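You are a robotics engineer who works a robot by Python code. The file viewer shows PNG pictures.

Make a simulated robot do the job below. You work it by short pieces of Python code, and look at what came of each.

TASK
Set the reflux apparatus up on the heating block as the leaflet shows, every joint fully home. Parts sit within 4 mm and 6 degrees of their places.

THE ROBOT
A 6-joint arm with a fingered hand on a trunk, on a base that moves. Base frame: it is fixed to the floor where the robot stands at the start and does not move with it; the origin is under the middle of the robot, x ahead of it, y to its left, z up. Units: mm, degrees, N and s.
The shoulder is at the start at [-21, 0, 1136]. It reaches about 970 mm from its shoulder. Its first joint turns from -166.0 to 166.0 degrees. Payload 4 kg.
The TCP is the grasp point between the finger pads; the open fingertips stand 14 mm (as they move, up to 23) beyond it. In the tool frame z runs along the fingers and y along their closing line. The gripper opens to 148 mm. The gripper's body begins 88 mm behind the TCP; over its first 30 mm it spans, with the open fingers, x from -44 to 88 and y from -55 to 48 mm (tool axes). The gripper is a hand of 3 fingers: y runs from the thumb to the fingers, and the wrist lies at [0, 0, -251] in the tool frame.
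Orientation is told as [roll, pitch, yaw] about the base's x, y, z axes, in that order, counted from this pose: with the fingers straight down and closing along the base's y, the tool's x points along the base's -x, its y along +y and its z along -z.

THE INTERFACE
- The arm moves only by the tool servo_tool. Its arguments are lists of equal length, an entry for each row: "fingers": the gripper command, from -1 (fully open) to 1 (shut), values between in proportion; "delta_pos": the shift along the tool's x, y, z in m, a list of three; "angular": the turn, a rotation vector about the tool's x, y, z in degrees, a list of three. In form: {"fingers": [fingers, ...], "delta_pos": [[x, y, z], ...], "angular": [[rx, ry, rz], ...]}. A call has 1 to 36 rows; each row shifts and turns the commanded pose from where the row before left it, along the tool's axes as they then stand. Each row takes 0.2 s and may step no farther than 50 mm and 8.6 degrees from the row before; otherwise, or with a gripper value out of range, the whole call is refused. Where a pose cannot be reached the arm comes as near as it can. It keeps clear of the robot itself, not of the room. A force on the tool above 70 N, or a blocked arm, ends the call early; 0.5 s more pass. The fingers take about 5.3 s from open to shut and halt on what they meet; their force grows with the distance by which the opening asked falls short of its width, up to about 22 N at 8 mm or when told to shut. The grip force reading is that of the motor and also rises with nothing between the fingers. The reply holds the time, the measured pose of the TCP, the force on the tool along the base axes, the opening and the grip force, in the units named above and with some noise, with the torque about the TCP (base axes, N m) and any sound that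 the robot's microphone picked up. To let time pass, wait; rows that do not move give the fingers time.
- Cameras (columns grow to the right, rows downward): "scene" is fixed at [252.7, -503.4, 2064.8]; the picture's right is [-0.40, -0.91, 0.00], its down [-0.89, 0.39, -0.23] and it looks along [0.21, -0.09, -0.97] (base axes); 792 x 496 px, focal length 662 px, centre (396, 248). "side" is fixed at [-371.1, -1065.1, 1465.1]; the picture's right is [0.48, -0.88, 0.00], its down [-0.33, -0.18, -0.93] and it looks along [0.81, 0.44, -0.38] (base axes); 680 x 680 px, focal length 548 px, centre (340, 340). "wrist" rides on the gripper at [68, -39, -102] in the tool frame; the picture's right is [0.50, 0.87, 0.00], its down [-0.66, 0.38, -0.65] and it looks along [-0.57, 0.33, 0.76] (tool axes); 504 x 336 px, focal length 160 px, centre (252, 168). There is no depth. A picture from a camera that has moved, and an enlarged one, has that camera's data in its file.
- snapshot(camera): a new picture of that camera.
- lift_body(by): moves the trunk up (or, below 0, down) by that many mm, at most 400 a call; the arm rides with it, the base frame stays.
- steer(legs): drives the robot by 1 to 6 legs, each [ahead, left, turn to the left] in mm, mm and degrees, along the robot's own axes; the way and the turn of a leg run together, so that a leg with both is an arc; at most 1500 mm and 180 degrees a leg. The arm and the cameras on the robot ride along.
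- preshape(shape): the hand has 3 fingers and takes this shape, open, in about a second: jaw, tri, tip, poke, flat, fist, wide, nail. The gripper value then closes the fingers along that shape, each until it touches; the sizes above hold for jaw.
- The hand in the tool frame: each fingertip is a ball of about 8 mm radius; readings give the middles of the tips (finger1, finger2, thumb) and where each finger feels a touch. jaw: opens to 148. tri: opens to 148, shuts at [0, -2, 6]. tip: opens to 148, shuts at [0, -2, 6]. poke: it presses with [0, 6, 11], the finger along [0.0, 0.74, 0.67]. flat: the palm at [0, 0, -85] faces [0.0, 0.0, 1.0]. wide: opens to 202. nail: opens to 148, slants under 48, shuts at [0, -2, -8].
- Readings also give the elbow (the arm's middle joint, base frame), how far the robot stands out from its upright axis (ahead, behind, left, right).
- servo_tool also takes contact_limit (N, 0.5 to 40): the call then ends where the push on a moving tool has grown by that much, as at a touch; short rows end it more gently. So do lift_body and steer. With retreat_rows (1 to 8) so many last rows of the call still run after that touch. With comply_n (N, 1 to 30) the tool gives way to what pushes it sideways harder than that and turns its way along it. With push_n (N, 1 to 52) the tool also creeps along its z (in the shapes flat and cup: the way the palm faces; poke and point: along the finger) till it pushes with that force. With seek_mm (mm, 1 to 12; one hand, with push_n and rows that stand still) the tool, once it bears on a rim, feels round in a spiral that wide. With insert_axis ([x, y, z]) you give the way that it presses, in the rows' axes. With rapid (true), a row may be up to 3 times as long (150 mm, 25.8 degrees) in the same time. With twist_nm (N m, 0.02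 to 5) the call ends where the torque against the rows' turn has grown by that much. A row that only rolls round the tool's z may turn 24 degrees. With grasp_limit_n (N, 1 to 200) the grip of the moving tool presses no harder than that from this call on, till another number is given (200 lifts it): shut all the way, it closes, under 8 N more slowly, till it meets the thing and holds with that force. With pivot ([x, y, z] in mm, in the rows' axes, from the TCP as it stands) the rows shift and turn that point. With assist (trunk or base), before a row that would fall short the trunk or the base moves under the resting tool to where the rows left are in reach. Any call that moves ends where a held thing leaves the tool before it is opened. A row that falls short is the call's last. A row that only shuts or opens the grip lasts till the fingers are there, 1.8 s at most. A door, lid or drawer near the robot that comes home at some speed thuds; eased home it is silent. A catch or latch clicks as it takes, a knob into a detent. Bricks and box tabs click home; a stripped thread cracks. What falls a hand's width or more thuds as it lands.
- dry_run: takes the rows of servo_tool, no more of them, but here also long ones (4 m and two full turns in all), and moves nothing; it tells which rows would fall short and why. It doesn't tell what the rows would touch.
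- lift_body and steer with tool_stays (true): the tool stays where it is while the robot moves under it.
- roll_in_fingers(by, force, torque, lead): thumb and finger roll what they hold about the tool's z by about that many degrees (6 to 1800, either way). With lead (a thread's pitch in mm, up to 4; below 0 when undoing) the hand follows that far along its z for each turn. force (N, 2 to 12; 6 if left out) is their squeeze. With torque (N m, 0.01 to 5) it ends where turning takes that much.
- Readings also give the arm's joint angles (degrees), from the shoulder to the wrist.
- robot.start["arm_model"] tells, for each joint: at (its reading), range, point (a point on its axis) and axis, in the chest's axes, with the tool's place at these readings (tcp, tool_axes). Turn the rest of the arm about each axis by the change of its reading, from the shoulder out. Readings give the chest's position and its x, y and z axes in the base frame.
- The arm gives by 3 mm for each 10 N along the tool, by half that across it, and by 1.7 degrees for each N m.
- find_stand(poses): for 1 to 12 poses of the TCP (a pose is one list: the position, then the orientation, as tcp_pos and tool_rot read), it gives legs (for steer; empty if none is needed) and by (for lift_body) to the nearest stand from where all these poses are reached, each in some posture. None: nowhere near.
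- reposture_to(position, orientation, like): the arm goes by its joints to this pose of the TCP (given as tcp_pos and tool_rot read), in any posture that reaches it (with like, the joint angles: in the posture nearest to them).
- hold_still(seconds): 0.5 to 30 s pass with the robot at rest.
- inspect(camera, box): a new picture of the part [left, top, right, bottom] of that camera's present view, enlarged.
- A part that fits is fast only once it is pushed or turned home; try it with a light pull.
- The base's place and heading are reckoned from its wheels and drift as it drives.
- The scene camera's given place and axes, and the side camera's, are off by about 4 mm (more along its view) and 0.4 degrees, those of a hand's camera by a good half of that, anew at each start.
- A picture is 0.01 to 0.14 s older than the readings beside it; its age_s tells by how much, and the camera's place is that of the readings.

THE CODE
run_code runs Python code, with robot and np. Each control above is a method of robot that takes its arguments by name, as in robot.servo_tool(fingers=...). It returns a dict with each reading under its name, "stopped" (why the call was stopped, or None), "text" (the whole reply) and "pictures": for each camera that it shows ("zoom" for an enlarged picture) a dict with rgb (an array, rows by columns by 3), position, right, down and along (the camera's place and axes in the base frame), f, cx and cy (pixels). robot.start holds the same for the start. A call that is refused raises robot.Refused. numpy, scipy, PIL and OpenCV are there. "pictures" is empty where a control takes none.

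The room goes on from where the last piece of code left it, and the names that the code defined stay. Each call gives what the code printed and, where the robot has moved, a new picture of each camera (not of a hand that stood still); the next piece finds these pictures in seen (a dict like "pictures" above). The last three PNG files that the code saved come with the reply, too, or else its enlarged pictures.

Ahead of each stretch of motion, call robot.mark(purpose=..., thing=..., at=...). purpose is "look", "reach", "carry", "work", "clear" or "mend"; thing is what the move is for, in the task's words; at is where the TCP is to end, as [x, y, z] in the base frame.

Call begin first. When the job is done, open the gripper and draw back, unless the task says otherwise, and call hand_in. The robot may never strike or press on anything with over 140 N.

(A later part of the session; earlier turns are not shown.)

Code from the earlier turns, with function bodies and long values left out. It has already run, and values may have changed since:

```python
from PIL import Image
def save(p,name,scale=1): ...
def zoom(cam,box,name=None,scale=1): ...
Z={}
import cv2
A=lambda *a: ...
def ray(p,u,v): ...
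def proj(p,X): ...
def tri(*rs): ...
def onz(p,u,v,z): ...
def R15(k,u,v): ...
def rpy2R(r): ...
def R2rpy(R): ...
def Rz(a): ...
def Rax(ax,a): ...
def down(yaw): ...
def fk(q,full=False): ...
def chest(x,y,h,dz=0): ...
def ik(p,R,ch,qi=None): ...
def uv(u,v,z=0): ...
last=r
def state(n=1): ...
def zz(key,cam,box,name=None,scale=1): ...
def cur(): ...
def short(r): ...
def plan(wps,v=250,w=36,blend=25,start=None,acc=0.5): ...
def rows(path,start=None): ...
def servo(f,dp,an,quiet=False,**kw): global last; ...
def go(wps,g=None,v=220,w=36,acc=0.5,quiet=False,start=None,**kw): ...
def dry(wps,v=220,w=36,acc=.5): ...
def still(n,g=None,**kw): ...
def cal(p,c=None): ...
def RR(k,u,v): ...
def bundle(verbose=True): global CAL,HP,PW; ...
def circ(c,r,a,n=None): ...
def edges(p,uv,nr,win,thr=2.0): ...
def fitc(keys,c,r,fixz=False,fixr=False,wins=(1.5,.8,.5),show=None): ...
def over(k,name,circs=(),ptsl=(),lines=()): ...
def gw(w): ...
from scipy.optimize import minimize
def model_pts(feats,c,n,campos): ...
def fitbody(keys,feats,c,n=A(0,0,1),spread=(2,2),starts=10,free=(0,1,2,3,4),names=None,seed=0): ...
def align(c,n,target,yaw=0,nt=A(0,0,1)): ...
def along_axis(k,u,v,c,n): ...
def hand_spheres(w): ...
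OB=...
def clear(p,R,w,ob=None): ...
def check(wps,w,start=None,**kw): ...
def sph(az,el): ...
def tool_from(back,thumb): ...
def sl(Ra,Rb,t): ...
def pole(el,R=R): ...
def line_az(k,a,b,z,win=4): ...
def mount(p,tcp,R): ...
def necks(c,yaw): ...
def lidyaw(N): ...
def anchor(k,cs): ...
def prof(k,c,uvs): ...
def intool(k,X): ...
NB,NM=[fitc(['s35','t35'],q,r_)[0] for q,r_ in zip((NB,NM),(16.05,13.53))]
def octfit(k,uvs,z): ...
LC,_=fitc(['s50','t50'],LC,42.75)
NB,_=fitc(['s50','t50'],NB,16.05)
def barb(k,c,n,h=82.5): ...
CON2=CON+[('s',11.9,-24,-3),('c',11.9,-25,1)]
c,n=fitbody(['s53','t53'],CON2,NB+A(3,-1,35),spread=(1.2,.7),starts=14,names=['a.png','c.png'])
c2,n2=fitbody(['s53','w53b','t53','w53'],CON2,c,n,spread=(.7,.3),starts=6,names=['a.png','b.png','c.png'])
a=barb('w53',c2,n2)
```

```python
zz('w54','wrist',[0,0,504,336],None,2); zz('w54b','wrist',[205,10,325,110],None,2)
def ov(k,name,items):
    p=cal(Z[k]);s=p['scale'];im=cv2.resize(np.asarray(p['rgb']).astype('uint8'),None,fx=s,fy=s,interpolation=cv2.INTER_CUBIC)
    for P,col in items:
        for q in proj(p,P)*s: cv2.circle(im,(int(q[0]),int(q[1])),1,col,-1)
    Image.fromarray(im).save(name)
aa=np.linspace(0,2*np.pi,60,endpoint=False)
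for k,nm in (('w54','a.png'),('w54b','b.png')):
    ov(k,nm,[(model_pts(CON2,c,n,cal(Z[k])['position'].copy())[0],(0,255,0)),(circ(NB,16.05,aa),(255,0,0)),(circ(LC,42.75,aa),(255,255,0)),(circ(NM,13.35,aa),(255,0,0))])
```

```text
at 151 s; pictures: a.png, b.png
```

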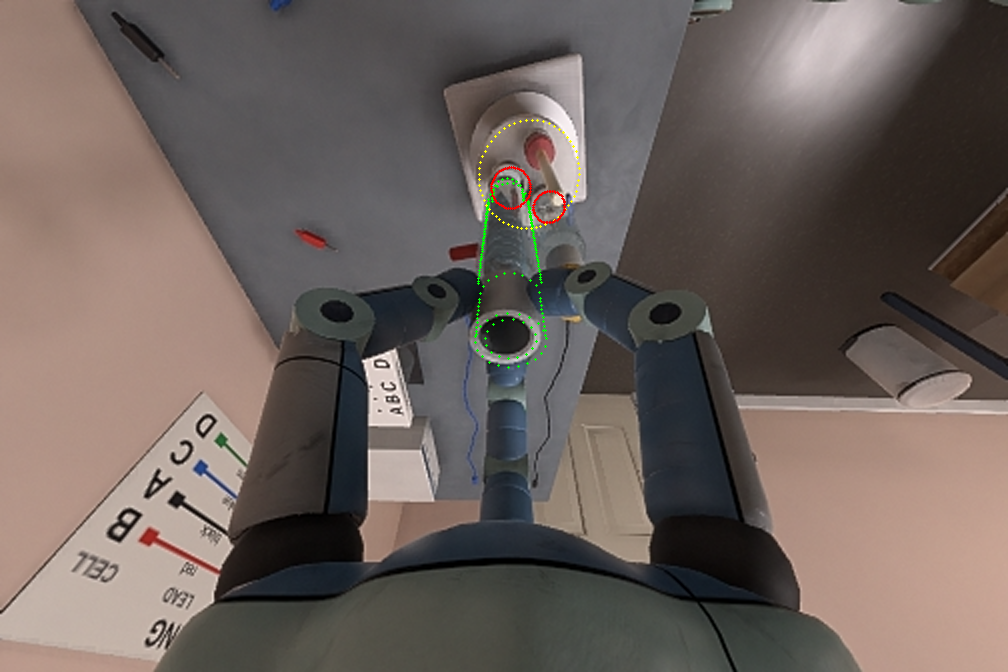

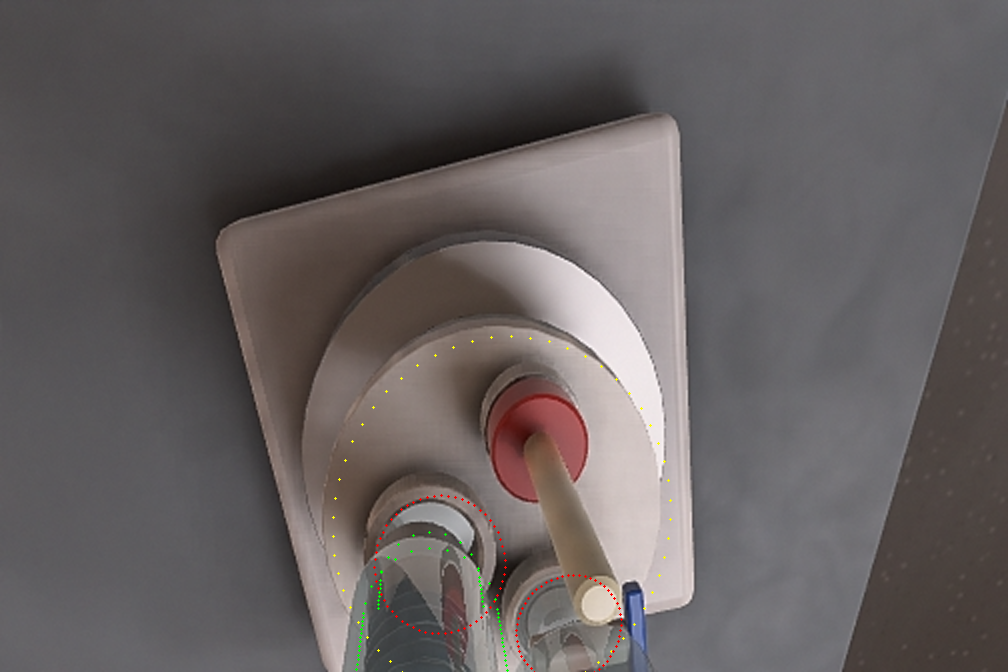

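```python
p=cal(Z['w54b']);d0=onz(p,430/2,552/2,NB[2])-NB;print(d0)
Z['w54b']['position']=np.array(Z['w54b']['position'])-d0
anchor('w54b',[(LC,42.75),(NB,16.05)])
Z['w54']['position']=Z['w54b']['position']
zz('w54c','wrist',[200,70,350,190],None,2);Z['w54c']['position']=Z['w54b']['position']
for k in ('right','down','along'): print(np.array(Z['w54c'][k])-np.array(Z['w54b'][k]))
c2,n2=fitbody(['s53','w54b','t53','w54c'],CON2,c,n,spread=(.7,.3),starts=6)
print('rel',c2-NB,'bottom',c2-26*n2-NB)
for k,nm in (('w54c','a.png'),('w54b','b.png')):
    ov(k,nm,[(model_pts(CON2,c2,n2,cal(Z[k])['position'].copy())[0],(0,255,0)),(circ(NB,16.05,aa),(255,0,0)),(circ(LC,42.75,aa),(255,255,0)),(circ(NM,13.35,aa),(255,0,0))])
ov('t53','c.png',[(model_pts(CON2,c2,n2,cal(Z['t53'])['position'].copy())[0],(0,255,0)),(circ(NB,16.05,aa),(255,0,0)),(circ(LC,42.75,aa),(255,255,0)),(circ(NM,13.35,aa),(255,0,0))])
a=barb('w54c',c2,n2);print(len(a),np.percentile(a,[5,50,95]) if len(a) else None)
```

```text
[ 1.27 -4.13  0.  ]
circle ['w54b'] [ 578.26 -263.14 1033.08   42.75] med res 0.19 n 70
circle ['w54b'] [ 594.55 -263.54 1047.24   16.05] med res 0.16 n 96
anchor [0.33 0.57 0.  ]
[0. 0. 0.]
[0. 0. 0.]
[0. 0. 0.]
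body ['s53', 'w54b', 't53', 'w54c'] [ 596.57 -264.57 1083.03] axis(deg) [-0.03 -0.51] scores [0.317, 0.316, 0.316, 0.316]
rel [ 2.55  0.24 35.79] bottom [2.56 0.47 9.79]
440 [-21.88 -13.08  -4.39]
at 151 s; pictures: a.png, b.png, c.png
```

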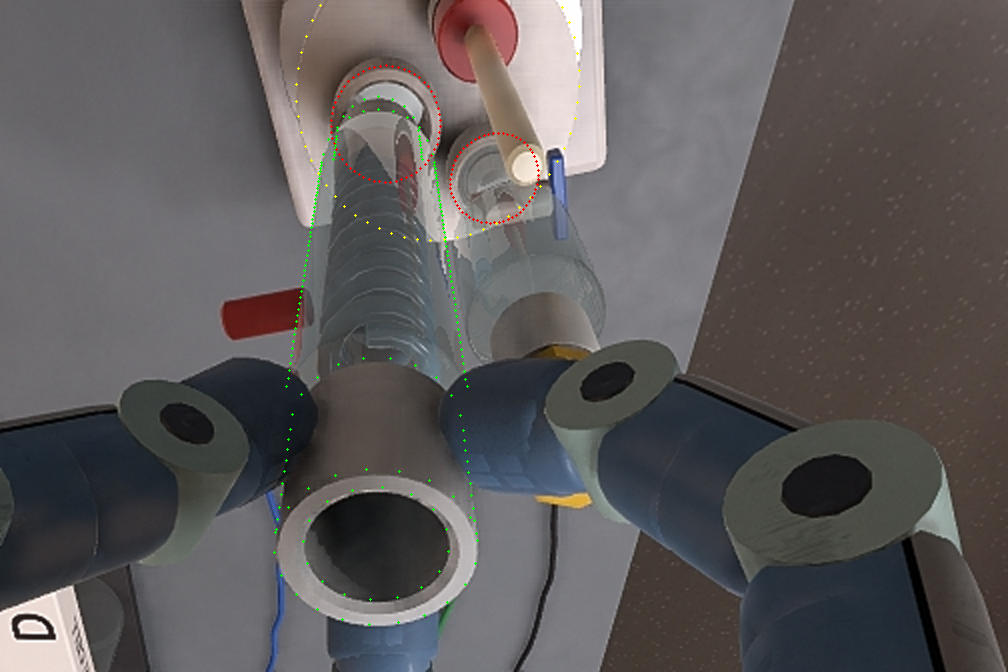

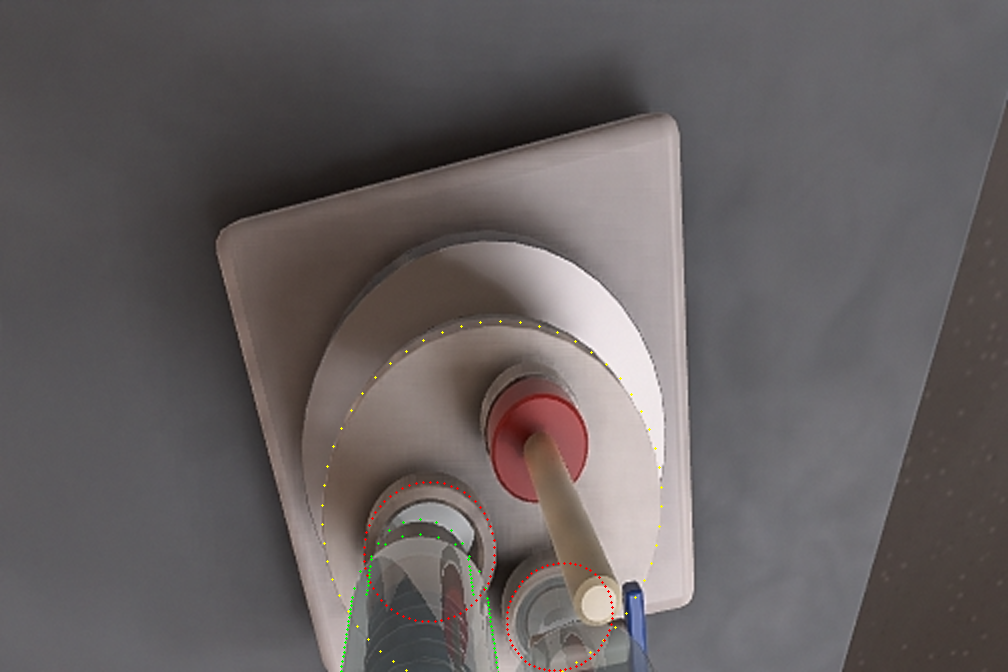

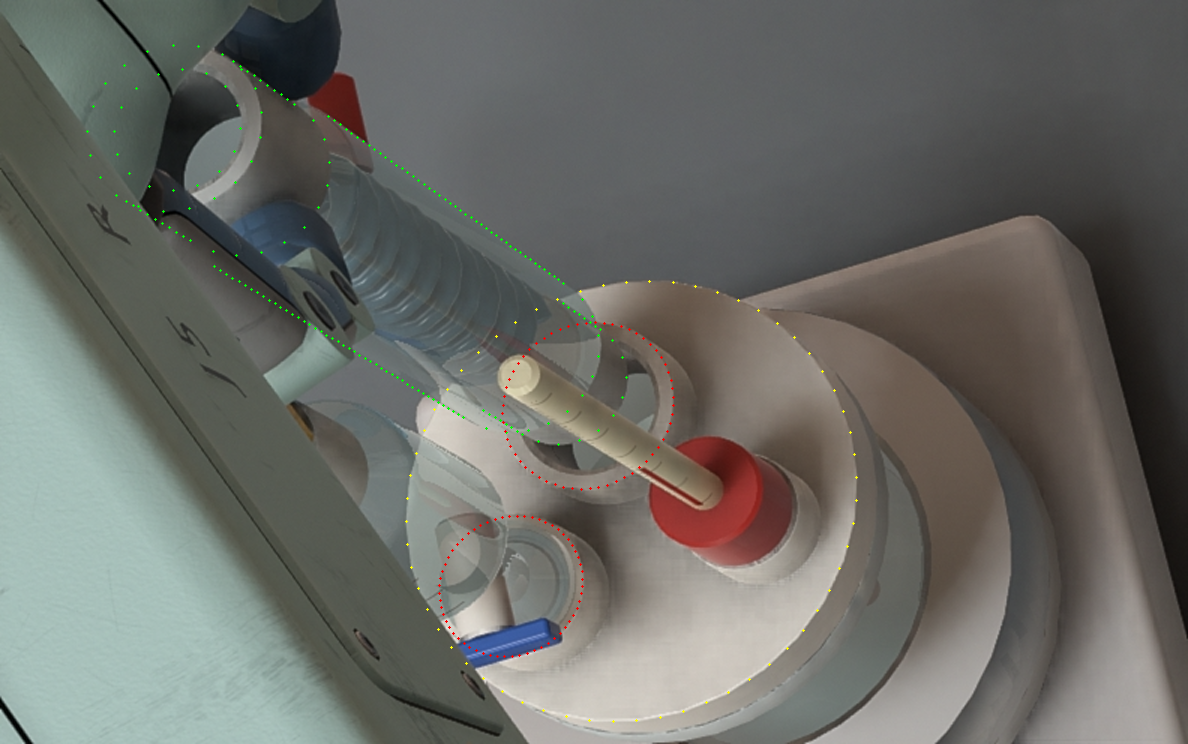

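```python
zz('w54d','wrist',[205,100,289,156],None,2);Z['w54d']['position']=Z['w54b']['position']
zz('s54','side',[190,140,303,253],None,2)
def redmask(k):
    im=np.asarray(Z[k]['rgb']).astype(float);return ((im[...,0]>1.7*im[...,1])&(im[...,0]>1.7*im[...,2])&(im[...,0]>35))
def barbpts(c,n,az,h,r0=15,r1=30,rb=4.2):
    d=A(np.cos(np.radians(az)),np.sin(np.radians(az)),0);d-=n*(d@n);e=np.cross(n,d)
    return np.concatenate([c+h*n+r*d+rb*(np.cos(aa)[:,None]*e+np.sin(aa)[:,None]*n) for r in (r0,r1)])
for k,nm in (('w54d','a.png'),('s54','b.png')):
    ov(k,nm,[(barbpts(c2,n2,-6.4,82.5),(0,255,0)),(barbpts(c2,n2,-6.4,113),(0,255,0))])
```

```text
at 151 s; pictures: a.png, b.png
```

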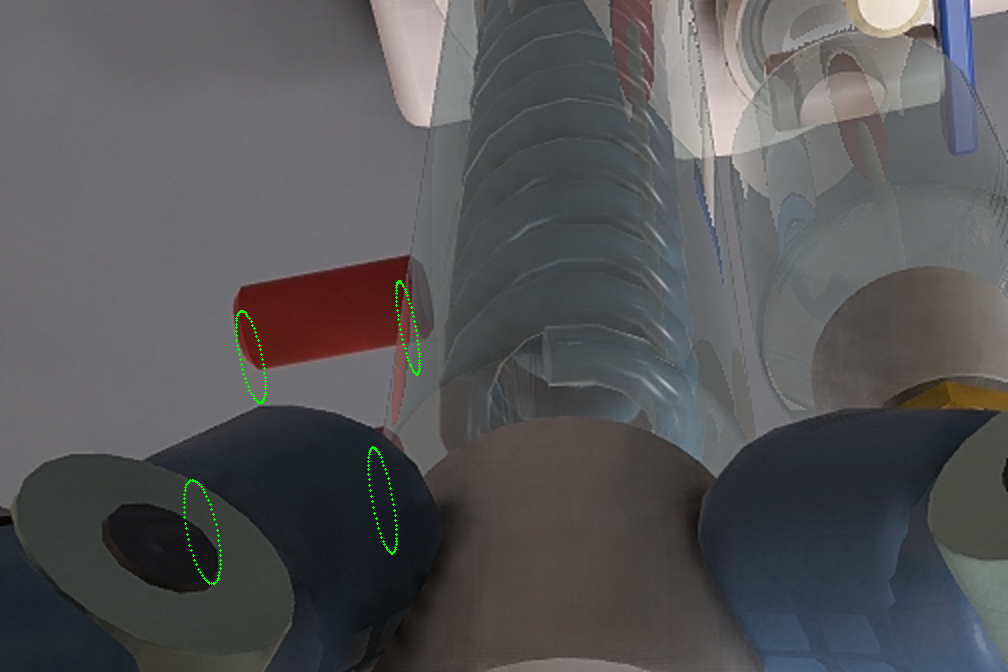

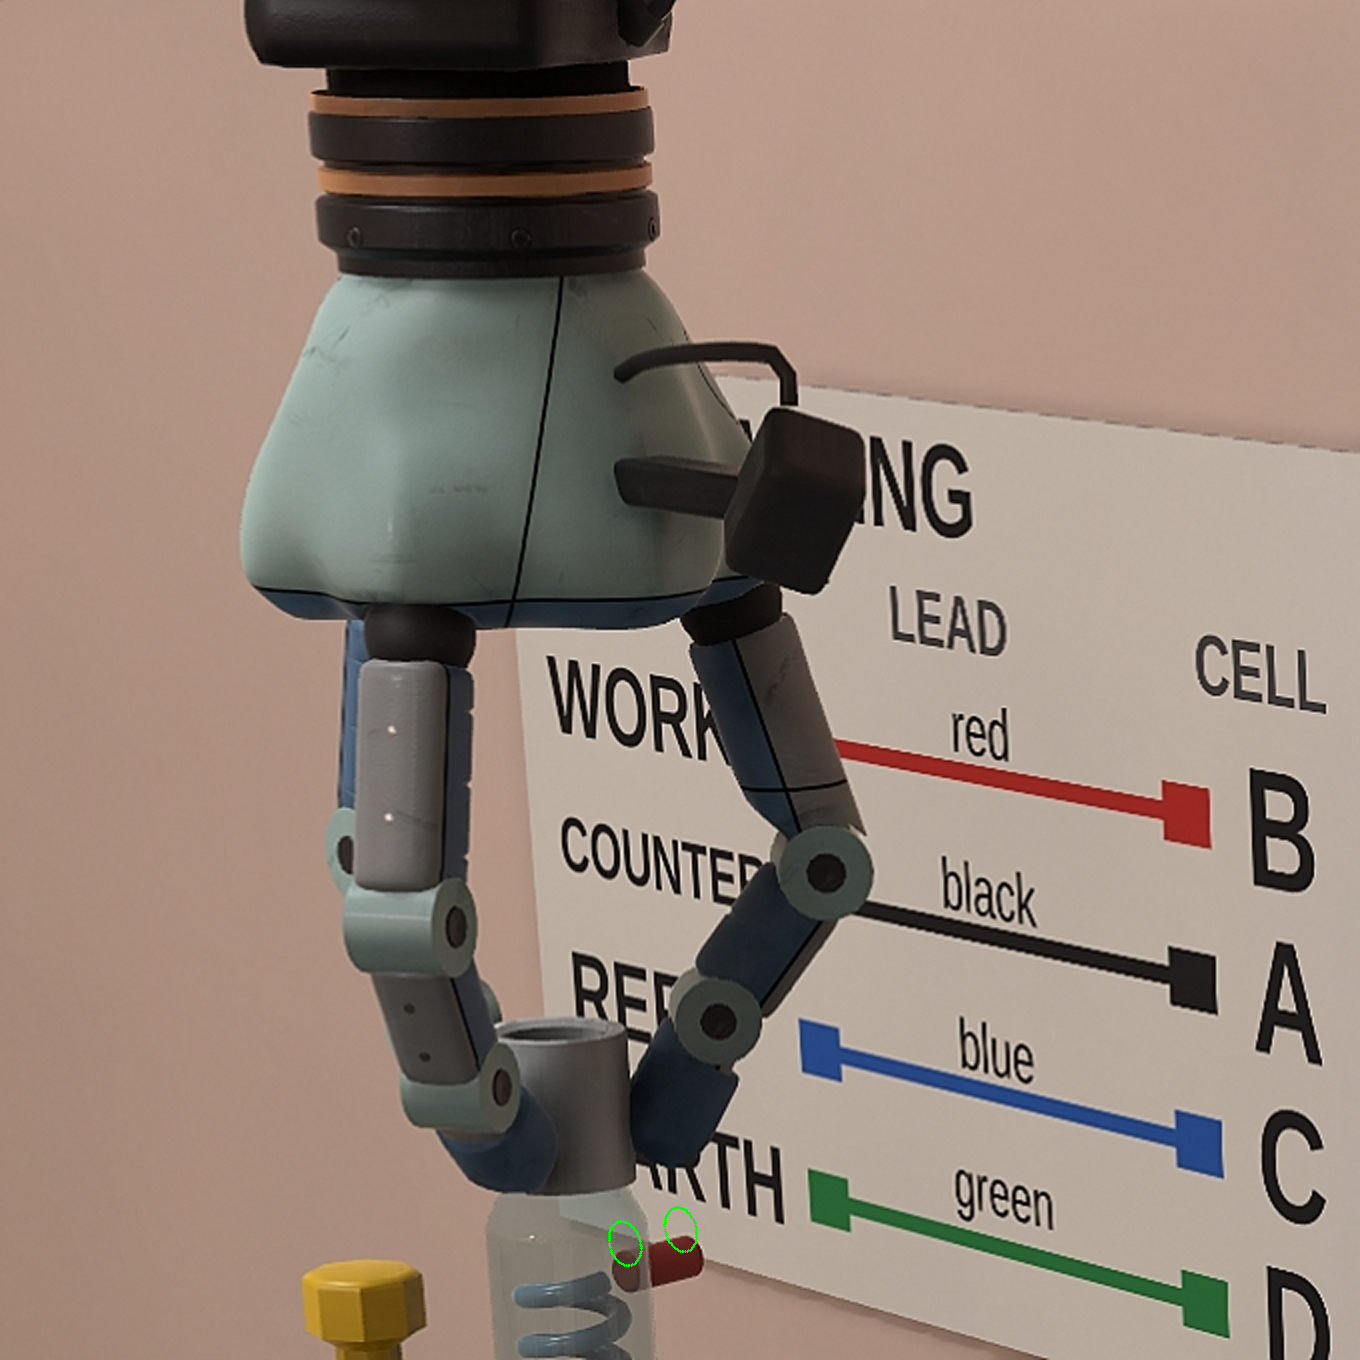

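```python
print(line_az('w54d',(250,284),(400,257),c2[2]+76),line_az('w54d',(270,366),(385,346),c2[2]+76))
zz('s54b','side',[225,232,281,288],'b.png',1);print(np.asarray(Z['s54b']['rgb']).shape)
def ray(k,u,v):
    p=cal(Z[k]);d=p['along']+(u-p['cx'])/p['f']*p['right']+(v-p['cy'])/p['f']*p['down'];return p['position'],d/np.linalg.norm(d)
def rend(k,c,n,az,h,r1,rb,r0=15):
    p=cal(Z[k]);u=proj(p,barbpts(c,n,az,h,r0,r1,rb));m=np.zeros(np.asarray(p['rgb']).shape[:2],'uint8')
    cv2.fillConvexPoly(m,cv2.convexHull(((u-.5)*16).astype('int32')),255,cv2.LINE_AA,4);return m/255.
def bodymask(k,c,n,r=16.5):
    p=cal(Z[k]);u=proj(p,np.concatenate([circ(c+h*n,r,aa) for h in (0,156)]));m=np.zeros(np.asarray(p['rgb']).shape[:2],'uint8');cv2.fillConvexPoly(m,cv2.convexHull(u.astype('int32')),1);return m==0
def barbfit(kw,ks,c,n):
    M={k:(redmask(k),bodymask(k,c,n)) for k in (kw,ks)}
    def f(x):
        az,h,h2,r1,rb=x;e=0
        for k in (kw,ks):
            m=rend(k,c,n,az,h,r1,rb)
            if k==ks: m=np.maximum(m,rend(k,c,n,az,h2,r1,rb))
            e+=(abs(m-M[k][0])*M[k][1]).sum()/M[k][0].sum()
        return e
    x=A(-6.4,76,107.5,32,3.8) if False else np.array([-6.4,76,107.5,32,3.8])
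    for _ in range(2):
        s=minimize(f,x,method='Nelder-Mead',options=dict(initial_simplex=np.vstack([x,x+np.diag([2,1.5,1.5,1,.3])]),xatol=.03,fatol=1e-4));x=s.x
    print('barb',x,s.fun);return x
x=barbfit('w54d','s54b',c2,n2)
for k,nm in (('w54d','a.png'),('s54b','b.png')):
    ov(k,nm,[(barbpts(c2,n2,x[0],h,15,x[3],x[4]),(0,255,0)) for h in x[1:3]])
```

```text
-6.6800995 -6.6364403
(680, 680, 3)
barb [ -4.6   74.29 107.28  32.35   3.71] 0.10161308090909094
at 151 s; pictures: a.png, b.png
```

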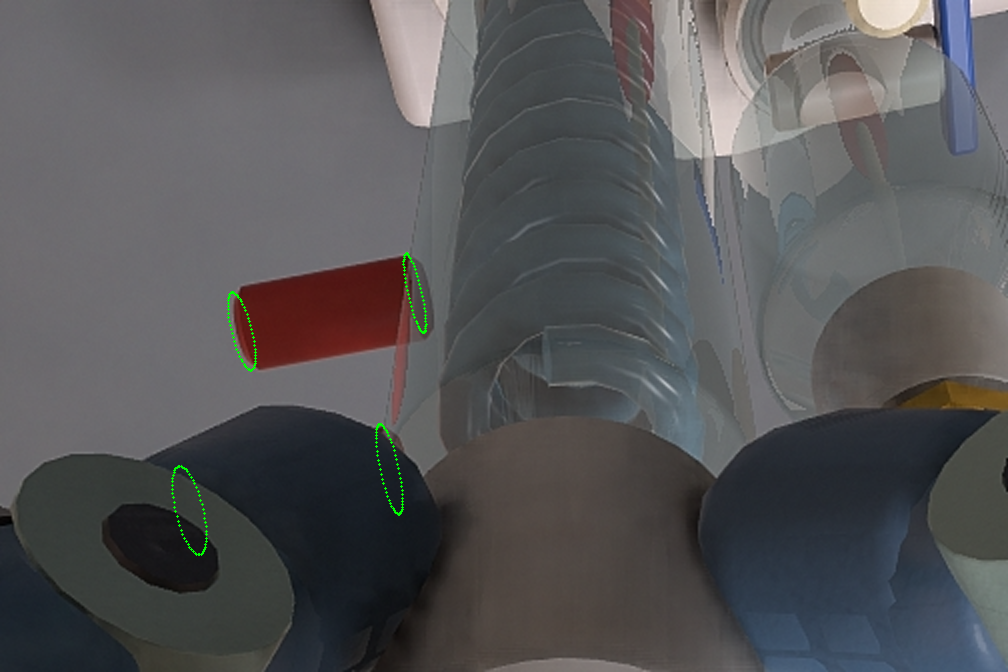

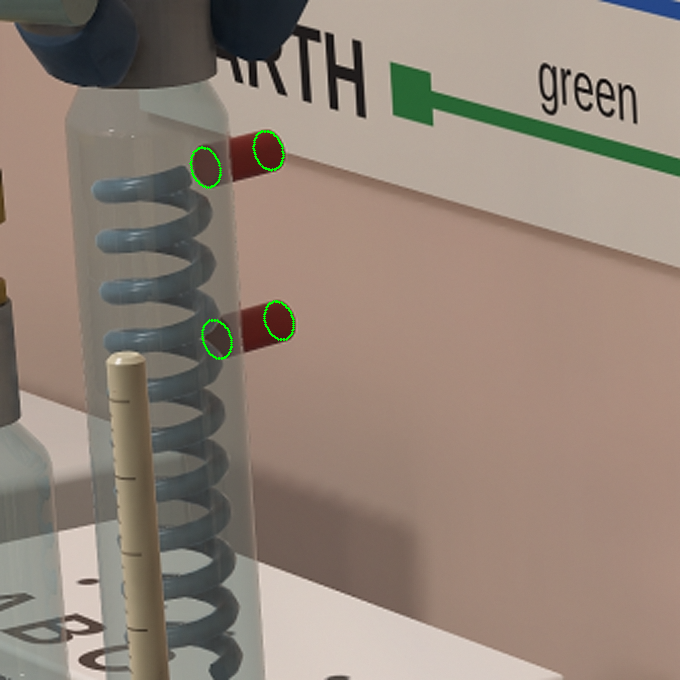

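```python
c,n=(c+c2)/2,n2
b=c-26*n;T=NB+A(.1,.25,0);w1=align(b,n,T+A(0,0,2));w2=align(b,n,T+A(0,0,-29.5));print(w1[0],w2[0])
robot.mark(purpose='work',thing='condenser',at=w2[0].tolist())
r=go([(*w1,7),(*w2,16)],acc=.2,contact_limit=4)
zz('s55','side',[170,205,310,345],'a.png',2);zz('t55','scene',[92,215,234,315],'b.png',1);zz('w55','wrist',[190,40,340,190],'c.png',2)
```

```text
[ 595.22 -264.32 1219.04] [ 595.22 -264.32 1187.54]
stopped=stopped in row 17: the force on the tool changed by as much as was asked; the commanded pose now lies on the row's line, as far along as the tool got; time_s=155.5; tcp_pos=[594.6, -264.0, 1190.9]; tool_rot=[-0.2, 0.3, 42.3]; ft_force=[0.0, 0.4, 0.6]; wrist_torque=[-0.05, 0.01, 0.01]; grip_width=26.5; finger_force=12.1; fingertips=[[15.9, 8.8, 3.9], [-15.2, 9.0, 3.8], [-0.2, -18.7, 4.7]]; joint angles=[-34.9, 27.3, 0.0, 61.1, -4.4, 86.1, -117.5] {'touch': [[11.5, 6.0, 3.6], [-10.7, 7.5, 4.4], [0.4, -14.4, 4.0]], "joints allow a turn about the tool's z of": [290.0, -50.0], 'stopped in row 17': "the force on the tool changed by as much as was asked; the commanded pose now lies on the row's line, as far along as the tool got"}
at 156 s; pictures: scene, wrist, side, a.png, b.png, c.png
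```

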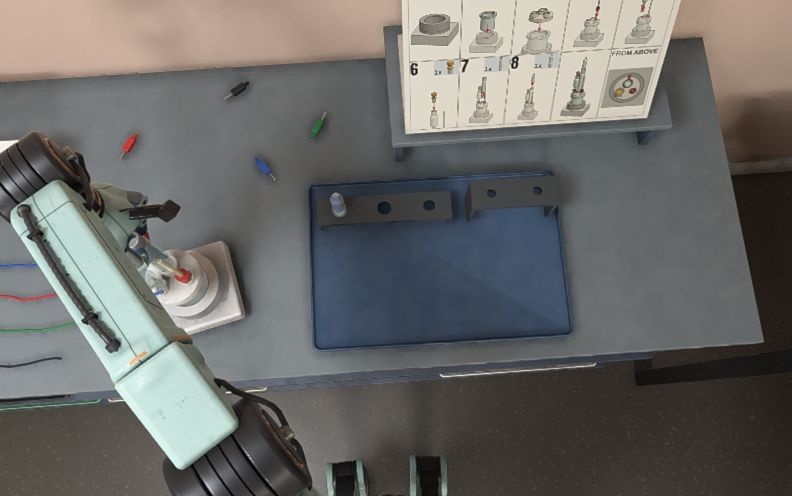

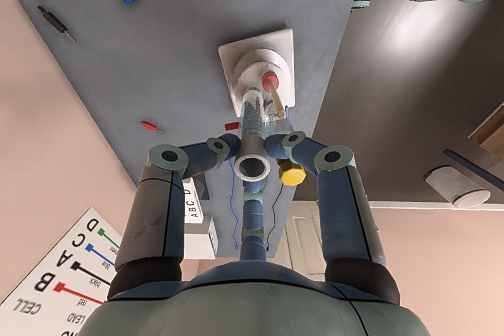

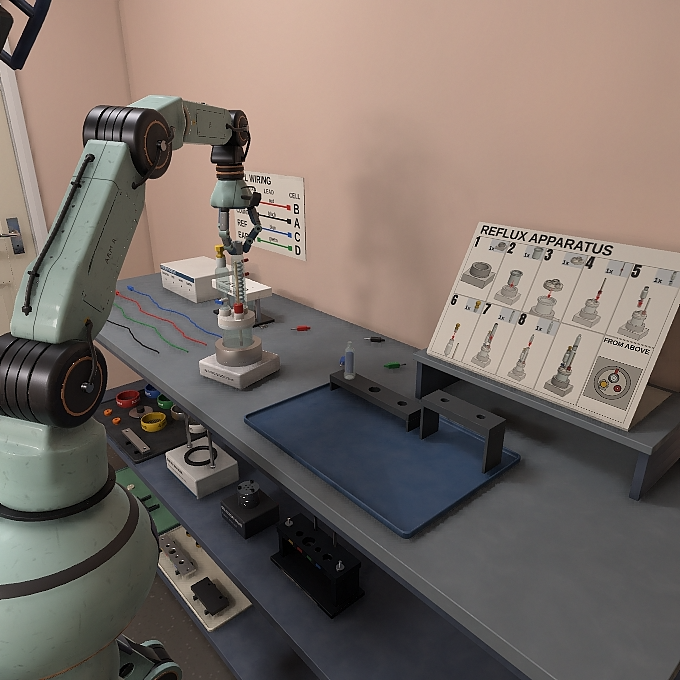

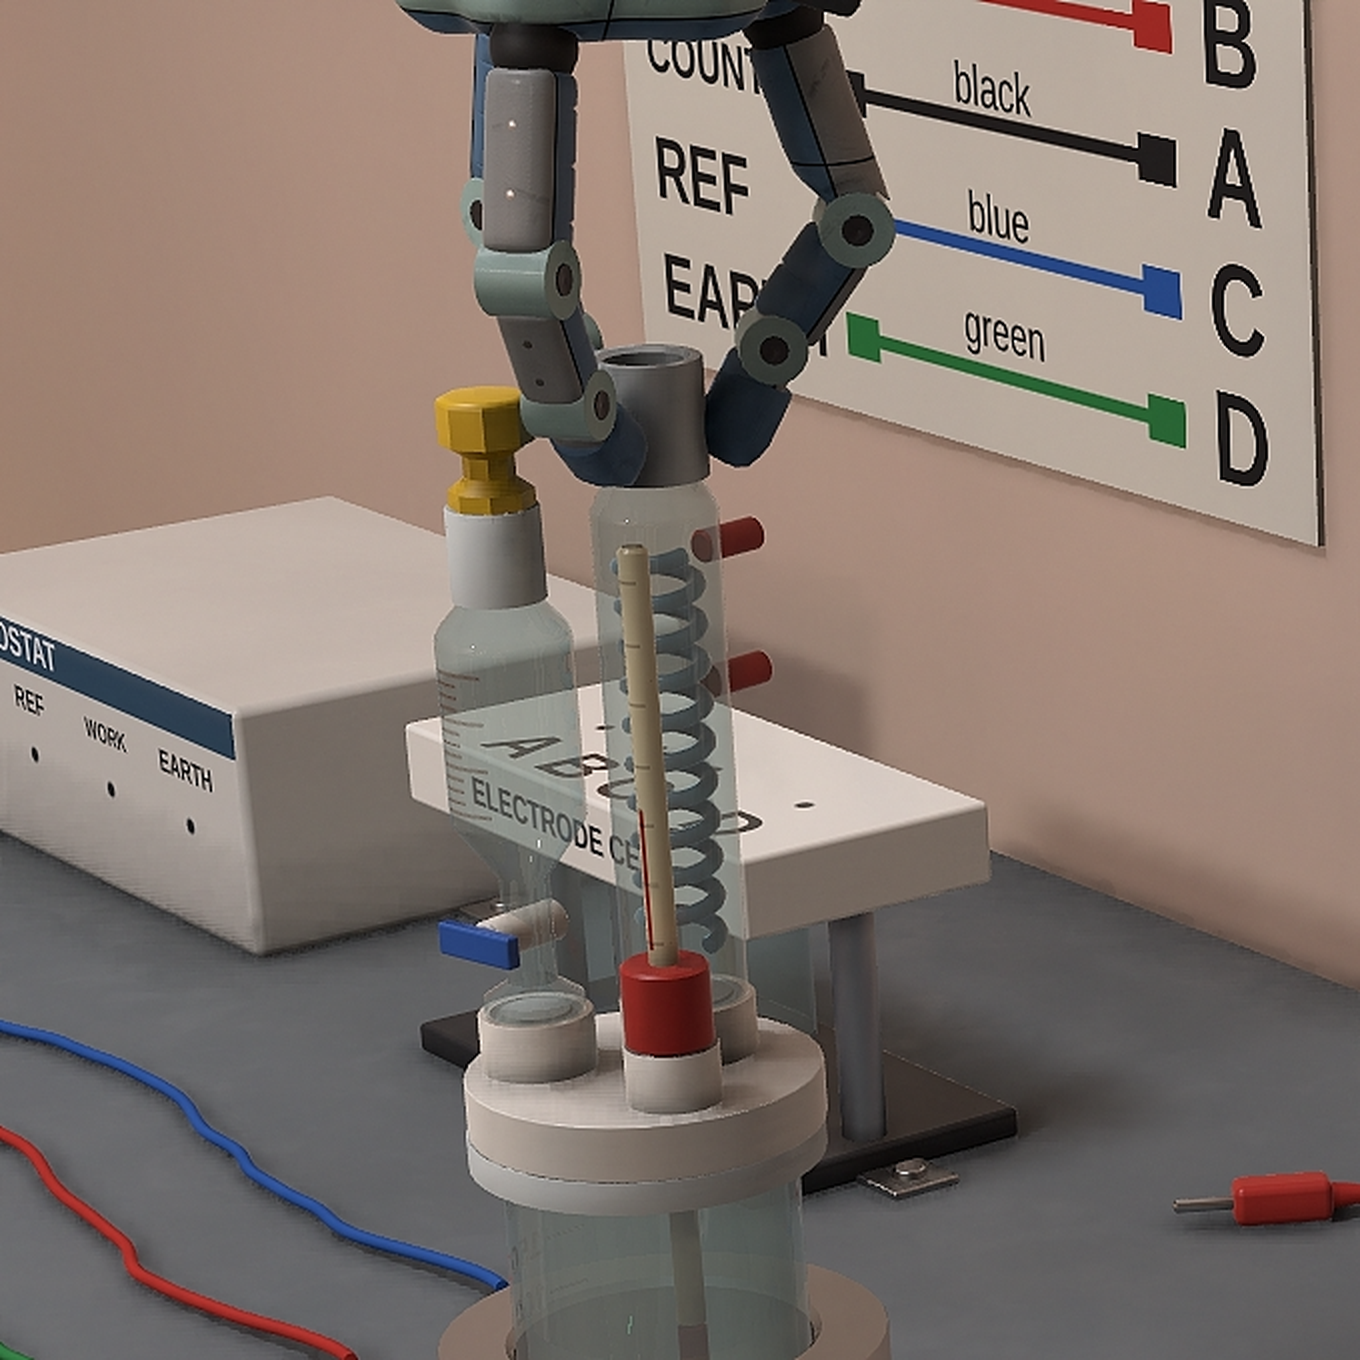

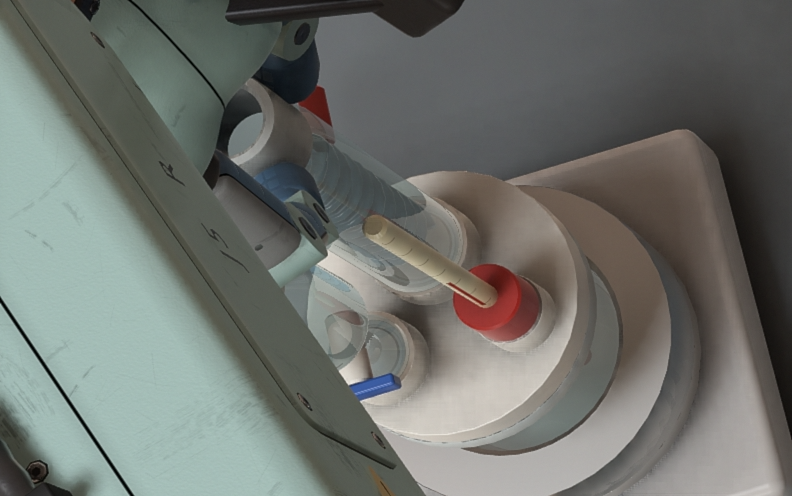

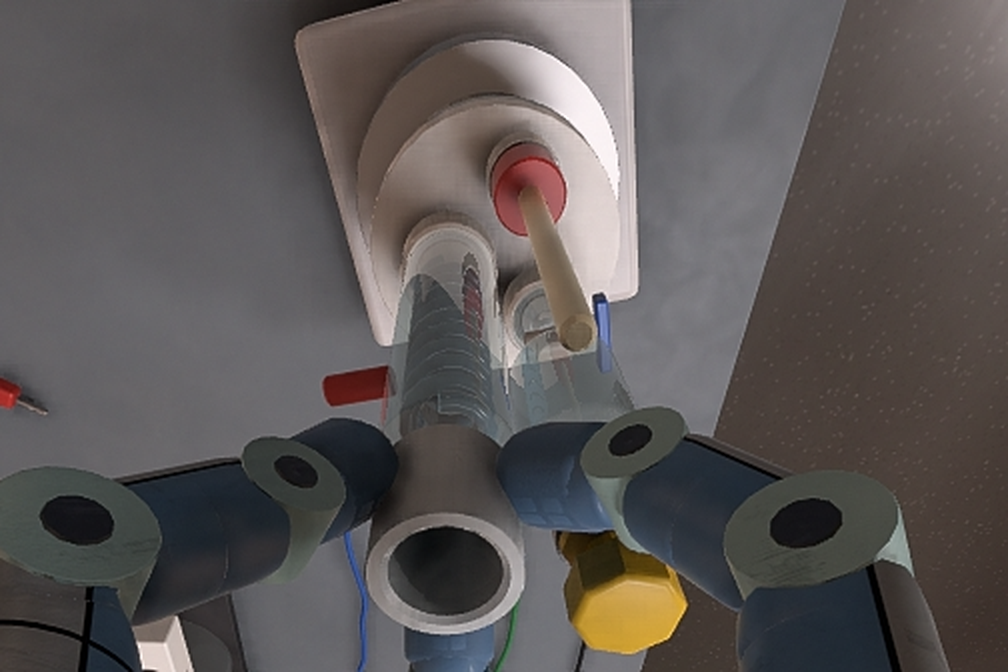

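```python
c,n=fitbody(['s55','t55'],CON2,NB,spread=(.7,.4),starts=5);print(c-NB)
zz('sd','side',[320,330,380,390],'a.png',1);zz('td','scene',[290,175,385,235],'b.png',1)
D0=A(604.2,-549.7,926.1)
DRY=[('c',5,84),('s',5,75,83),('s',10.6,14,63),('c',13,0,1),('s',13,1,7)]
cd,nd=fitbody(['sd','td'],DRY,D0,spread=(.7,.5),starts=8,names=['a.png','b.png'])
print(OB)
```

```text
body ['s55', 't55'] [ 593.52 -263.98 1046.59] axis(deg) [ 0.3  -0.43] scores [0.335, 0.334, 0.333, 0.328]
[-0.51  0.83 -0.66]
body ['sd', 'td'] [ 603.77 -549.34  926.35] axis(deg) [ 0.04 -0.15] scores [0.418, 0.418, 0.418, 0.418]
{'vessel': ((577.7, -262.7), 43, 1033.3), 'ring': ((577.4, -262), 55, 963), 'base': ((577.4, -262), 99, 923), 'dry': ((603.9, -549.7), 13, 1011), 'tray': ((480, -620), 400, 887.2), 'therm': ((np.float64(563.245483167407), np.float64(-283.9581515008415)), 3.5, 1169), 'rack1': ((575.6, -624.4), 25, 926.2), 'rack1b': ((562, -662), 25, 926.2), 'necks': ((577.7, -262.7), 38, 1048), 'cap': ((np.float64(563.245483167407), np.float64(-283.9581515008415)), 10.5, 1070), 'fun': ((np.float64(567.0602495445665), np.float64(-240.21904113853014)), 16, 1140), 'funtop': ((np.float64(567.0602495445665), np.float64(-240.21904113853014)), 11.1, 1197)}
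at 156 s; pictures: a.png, b.png
```

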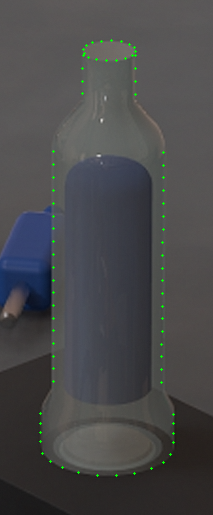

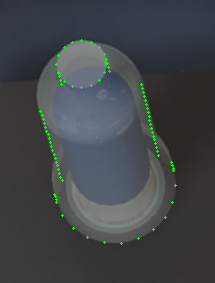

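```python
OB['cond']=((594.0,-264.8),14.9,1175);OB['condtop']=((594.0,-264.8),13.35,1203.5)
OB['dry']=((603.8,-549.4),10.6,1000);OB['drytop']=((603.8,-549.4),5,1011)
p,R=cur();RD=down(28.4);cen=A(0,-1,0)
pg=cd+A(0,0,50)-RD@cen
wps=[(p+A(0,0,38),R,70),(p+A(2,-45,55),sl(R,RD,.15),180),(pg+A(0,30,170),sl(R,RD,.9),240),(pg+A(0,0,85),RD,180),(pg+A(0,0,8),RD,80)]
check(wps,40)
# reach at the placing pose
ph=NB+A(0,0,156.1+50+26+8);check([(pg+A(0,0,60),RD),(ph+A(0,-90,15),down(40)),(ph+A(0,0,10),down(42.3)),(NB+A(0,0,156.1+84+35),down(42.3))],21,start=(pg,RD))
```

```text
19 rows; q end [  -4.81   36.48    0.     77.63   -0.68   58.94 -133.46] max step [4.68 1.52 0.   3.88 0.58 4.16 2.41]
{'vessel': (146, 'finger', 0), 'ring': (192, 'finger', 18), 'base': (163, 'finger', 18), 'dry': (8, 'finger', 16), 'tray': (83, 'finger', 18), 'therm': (13, 'finger', 0), 'rack1': (58, 'finger', 18), 'rack1b': (86, 'finger', 18), 'necks': (131, 'finger', 0), 'cap': (109, 'finger', 0), 'fun': (41, 'finger', 0), 'funtop': (10, 'finger', 0), 'cond': (9, 'finger', 0), 'condtop': (5, 'finger', 0), 'drytop': (13, 'finger', 15)}
short 11 2.290980767152968
short 12 6.333358709840271
13 rows; q end [ -35.65   36.7     0.     21.79   -4.51  115.   -119.  ] max step [4.37 3.91 0.   8.52 0.55 6.96 2.52]
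{'vessel': (175, 'finger', 4), 'ring': (196, 'finger', 0), 'base': (169, 'finger', 0), 'dry': (-2, 'finger', 0), 'tray': (85, 'finger', 0), 'therm': (114, 'finger', 7), 'rack1': (62, 'finger', 0), 'rack1b': (92, 'finger', 0), 'necks': (170, 'finger', 4), 'cap': (165, 'finger', 5), 'fun': (153, 'finger', 9), 'funtop': (100, 'finger', 10), 'cond': (110, 'finger', 7), 'condtop': (83, 'finger', 9), 'drytop': (1, 'finger', 1)}
at 156 s; pictures: none, as the robot has not moved
```

```python
print(last['trunk travel left (down, up)'],last['chest position'],last['chest axes'])
print(dry([(NB+A(0,0,156.1+84+35),down(42.3))]))
```

```text
[-284.0, 33.0] [-3.4, -377.7, 1138.6] [[0.9317, -0.3424, -0.1213], [0.3449, 0.9386, 0.0], [0.1139, -0.0419, 0.9926]]
6 would fall short: row 6 (row 6: joint 5 at its end (1 is at the shoulder); short by 8.0 mm and 0.0 degrees; no clear posture reaches the last pose from here; it does with the base 100.0 mm ahead and 0.0 to the left; it does with the tool turned by [-1.0, -15.0, 0.0] degrees about the base axes; with assist the robot looks for a place from which the rows are in reach)
fingertips at the last pose, as now bent (base frame): [[576.0, -269.0, 1317.0], [599.0, -248.0, 1317.0], [607.0, -278.0, 1316.0]]
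None
at 156 s; pictures: scene, wrist, side
```

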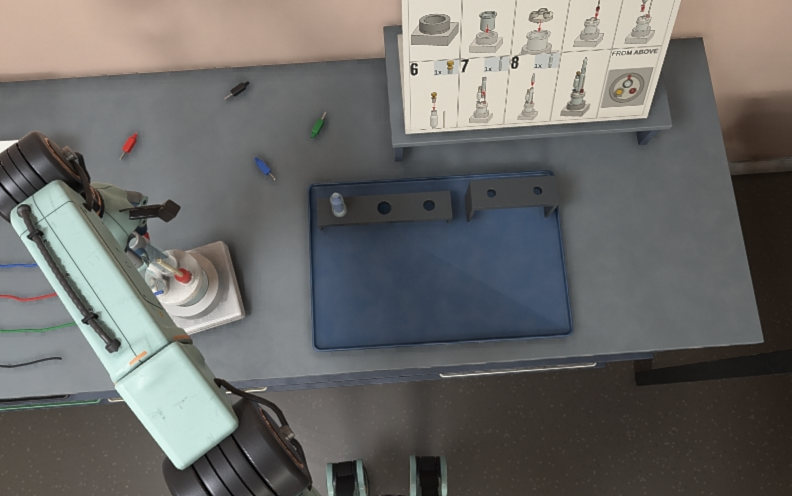

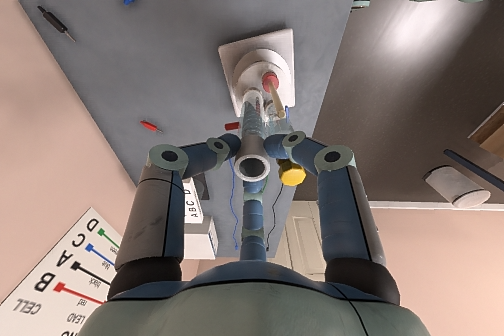

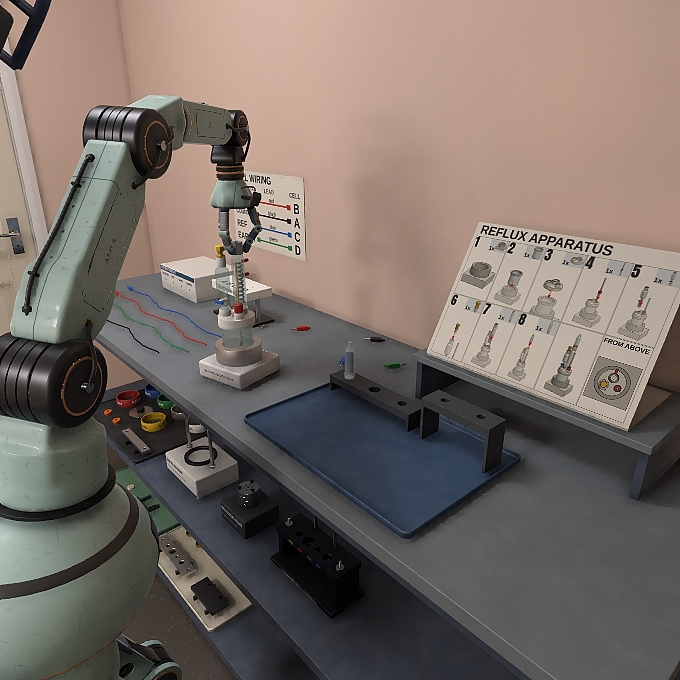

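```python
p,R=cur()
robot.mark(purpose='clear',thing='condenser',at=(p+A(0,0,32)).tolist())
r=still(2,gw(40))
r=go([(p+A(0,0,32),R,60)],acc=.3)
if not r['stopped']:
    robot.mark(purpose='reach',thing='drying tube',at=pg.tolist())
    r=go(wps[1:],g=gw(40))
zz('s56','side',[170,205,310,345],'a.png',2);zz('t56','scene',[92,215,234,315],'b.png',1);zz('w56','wrist',[180,110,324,216],'c.png',2)
```

```text
stopped=None; time_s=156.7; tcp_pos=[594.6, -264.0, 1190.5]; tool_rot=[-0.2, 0.3, 42.3]; ft_force=[-0.2, -0.3, 0.6]; wrist_torque=[-0.03, 0.03, -0.01]; grip_width=41.1; finger_force=0.0; fingertips=[[24.0, 14.1, 5.4], [-24.2, 12.9, 5.7], [-0.9, -28.1, 5.4]]; joint angles=[-34.9, 27.4, 0.0, 61.1, -4.3, 86.1, -117.5] {'mean force': [-0.04, 0.33, 0.72], "joints allow a turn about the tool's z of": [290.0, -50.0]}
stopped=None; time_s=157.9; tcp_pos=[594.8, -264.5, 1222.2]; tool_rot=[-0.2, 0.3, 42.3]; ft_force=[0.5, -0.1, -0.2]; wrist_torque=[0.0, 0.0, 0.0]; grip_width=40.6; finger_force=0.0; fingertips=[[24.0, 14.1, 5.4], [-23.2, 14.3, 5.6], [-0.9, -28.1, 5.4]]; joint angles=[-35.1, 27.8, 0.0, 55.0, -4.4, 91.7, -117.7] {"joints allow a turn about the tool's z of": [290.0, -50.0]}
stopped=None; time_s=161.6; tcp_pos=[605.2, -547.5, 984.2]; tool_rot=[0.2, 0.2, 28.6]; ft_force=[0.3, 0.0, 0.6]; wrist_torque=[0.02, 0.02, 0.01]; grip_width=40.6; finger_force=0.2; fingertips=[[24.0, 14.1, 5.4], [-23.2, 14.3, 5.6], [-0.9, -28.1, 5.4]]; joint angles=[-4.9, 36.7, 0.0, 77.2, -0.7, 59.2, -133.6] {"joints allow a turn about the tool's z of": [300.0, -40.0]}
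at 162 s; pictures: scene, wrist, side, a.png, b.png, c.png
```

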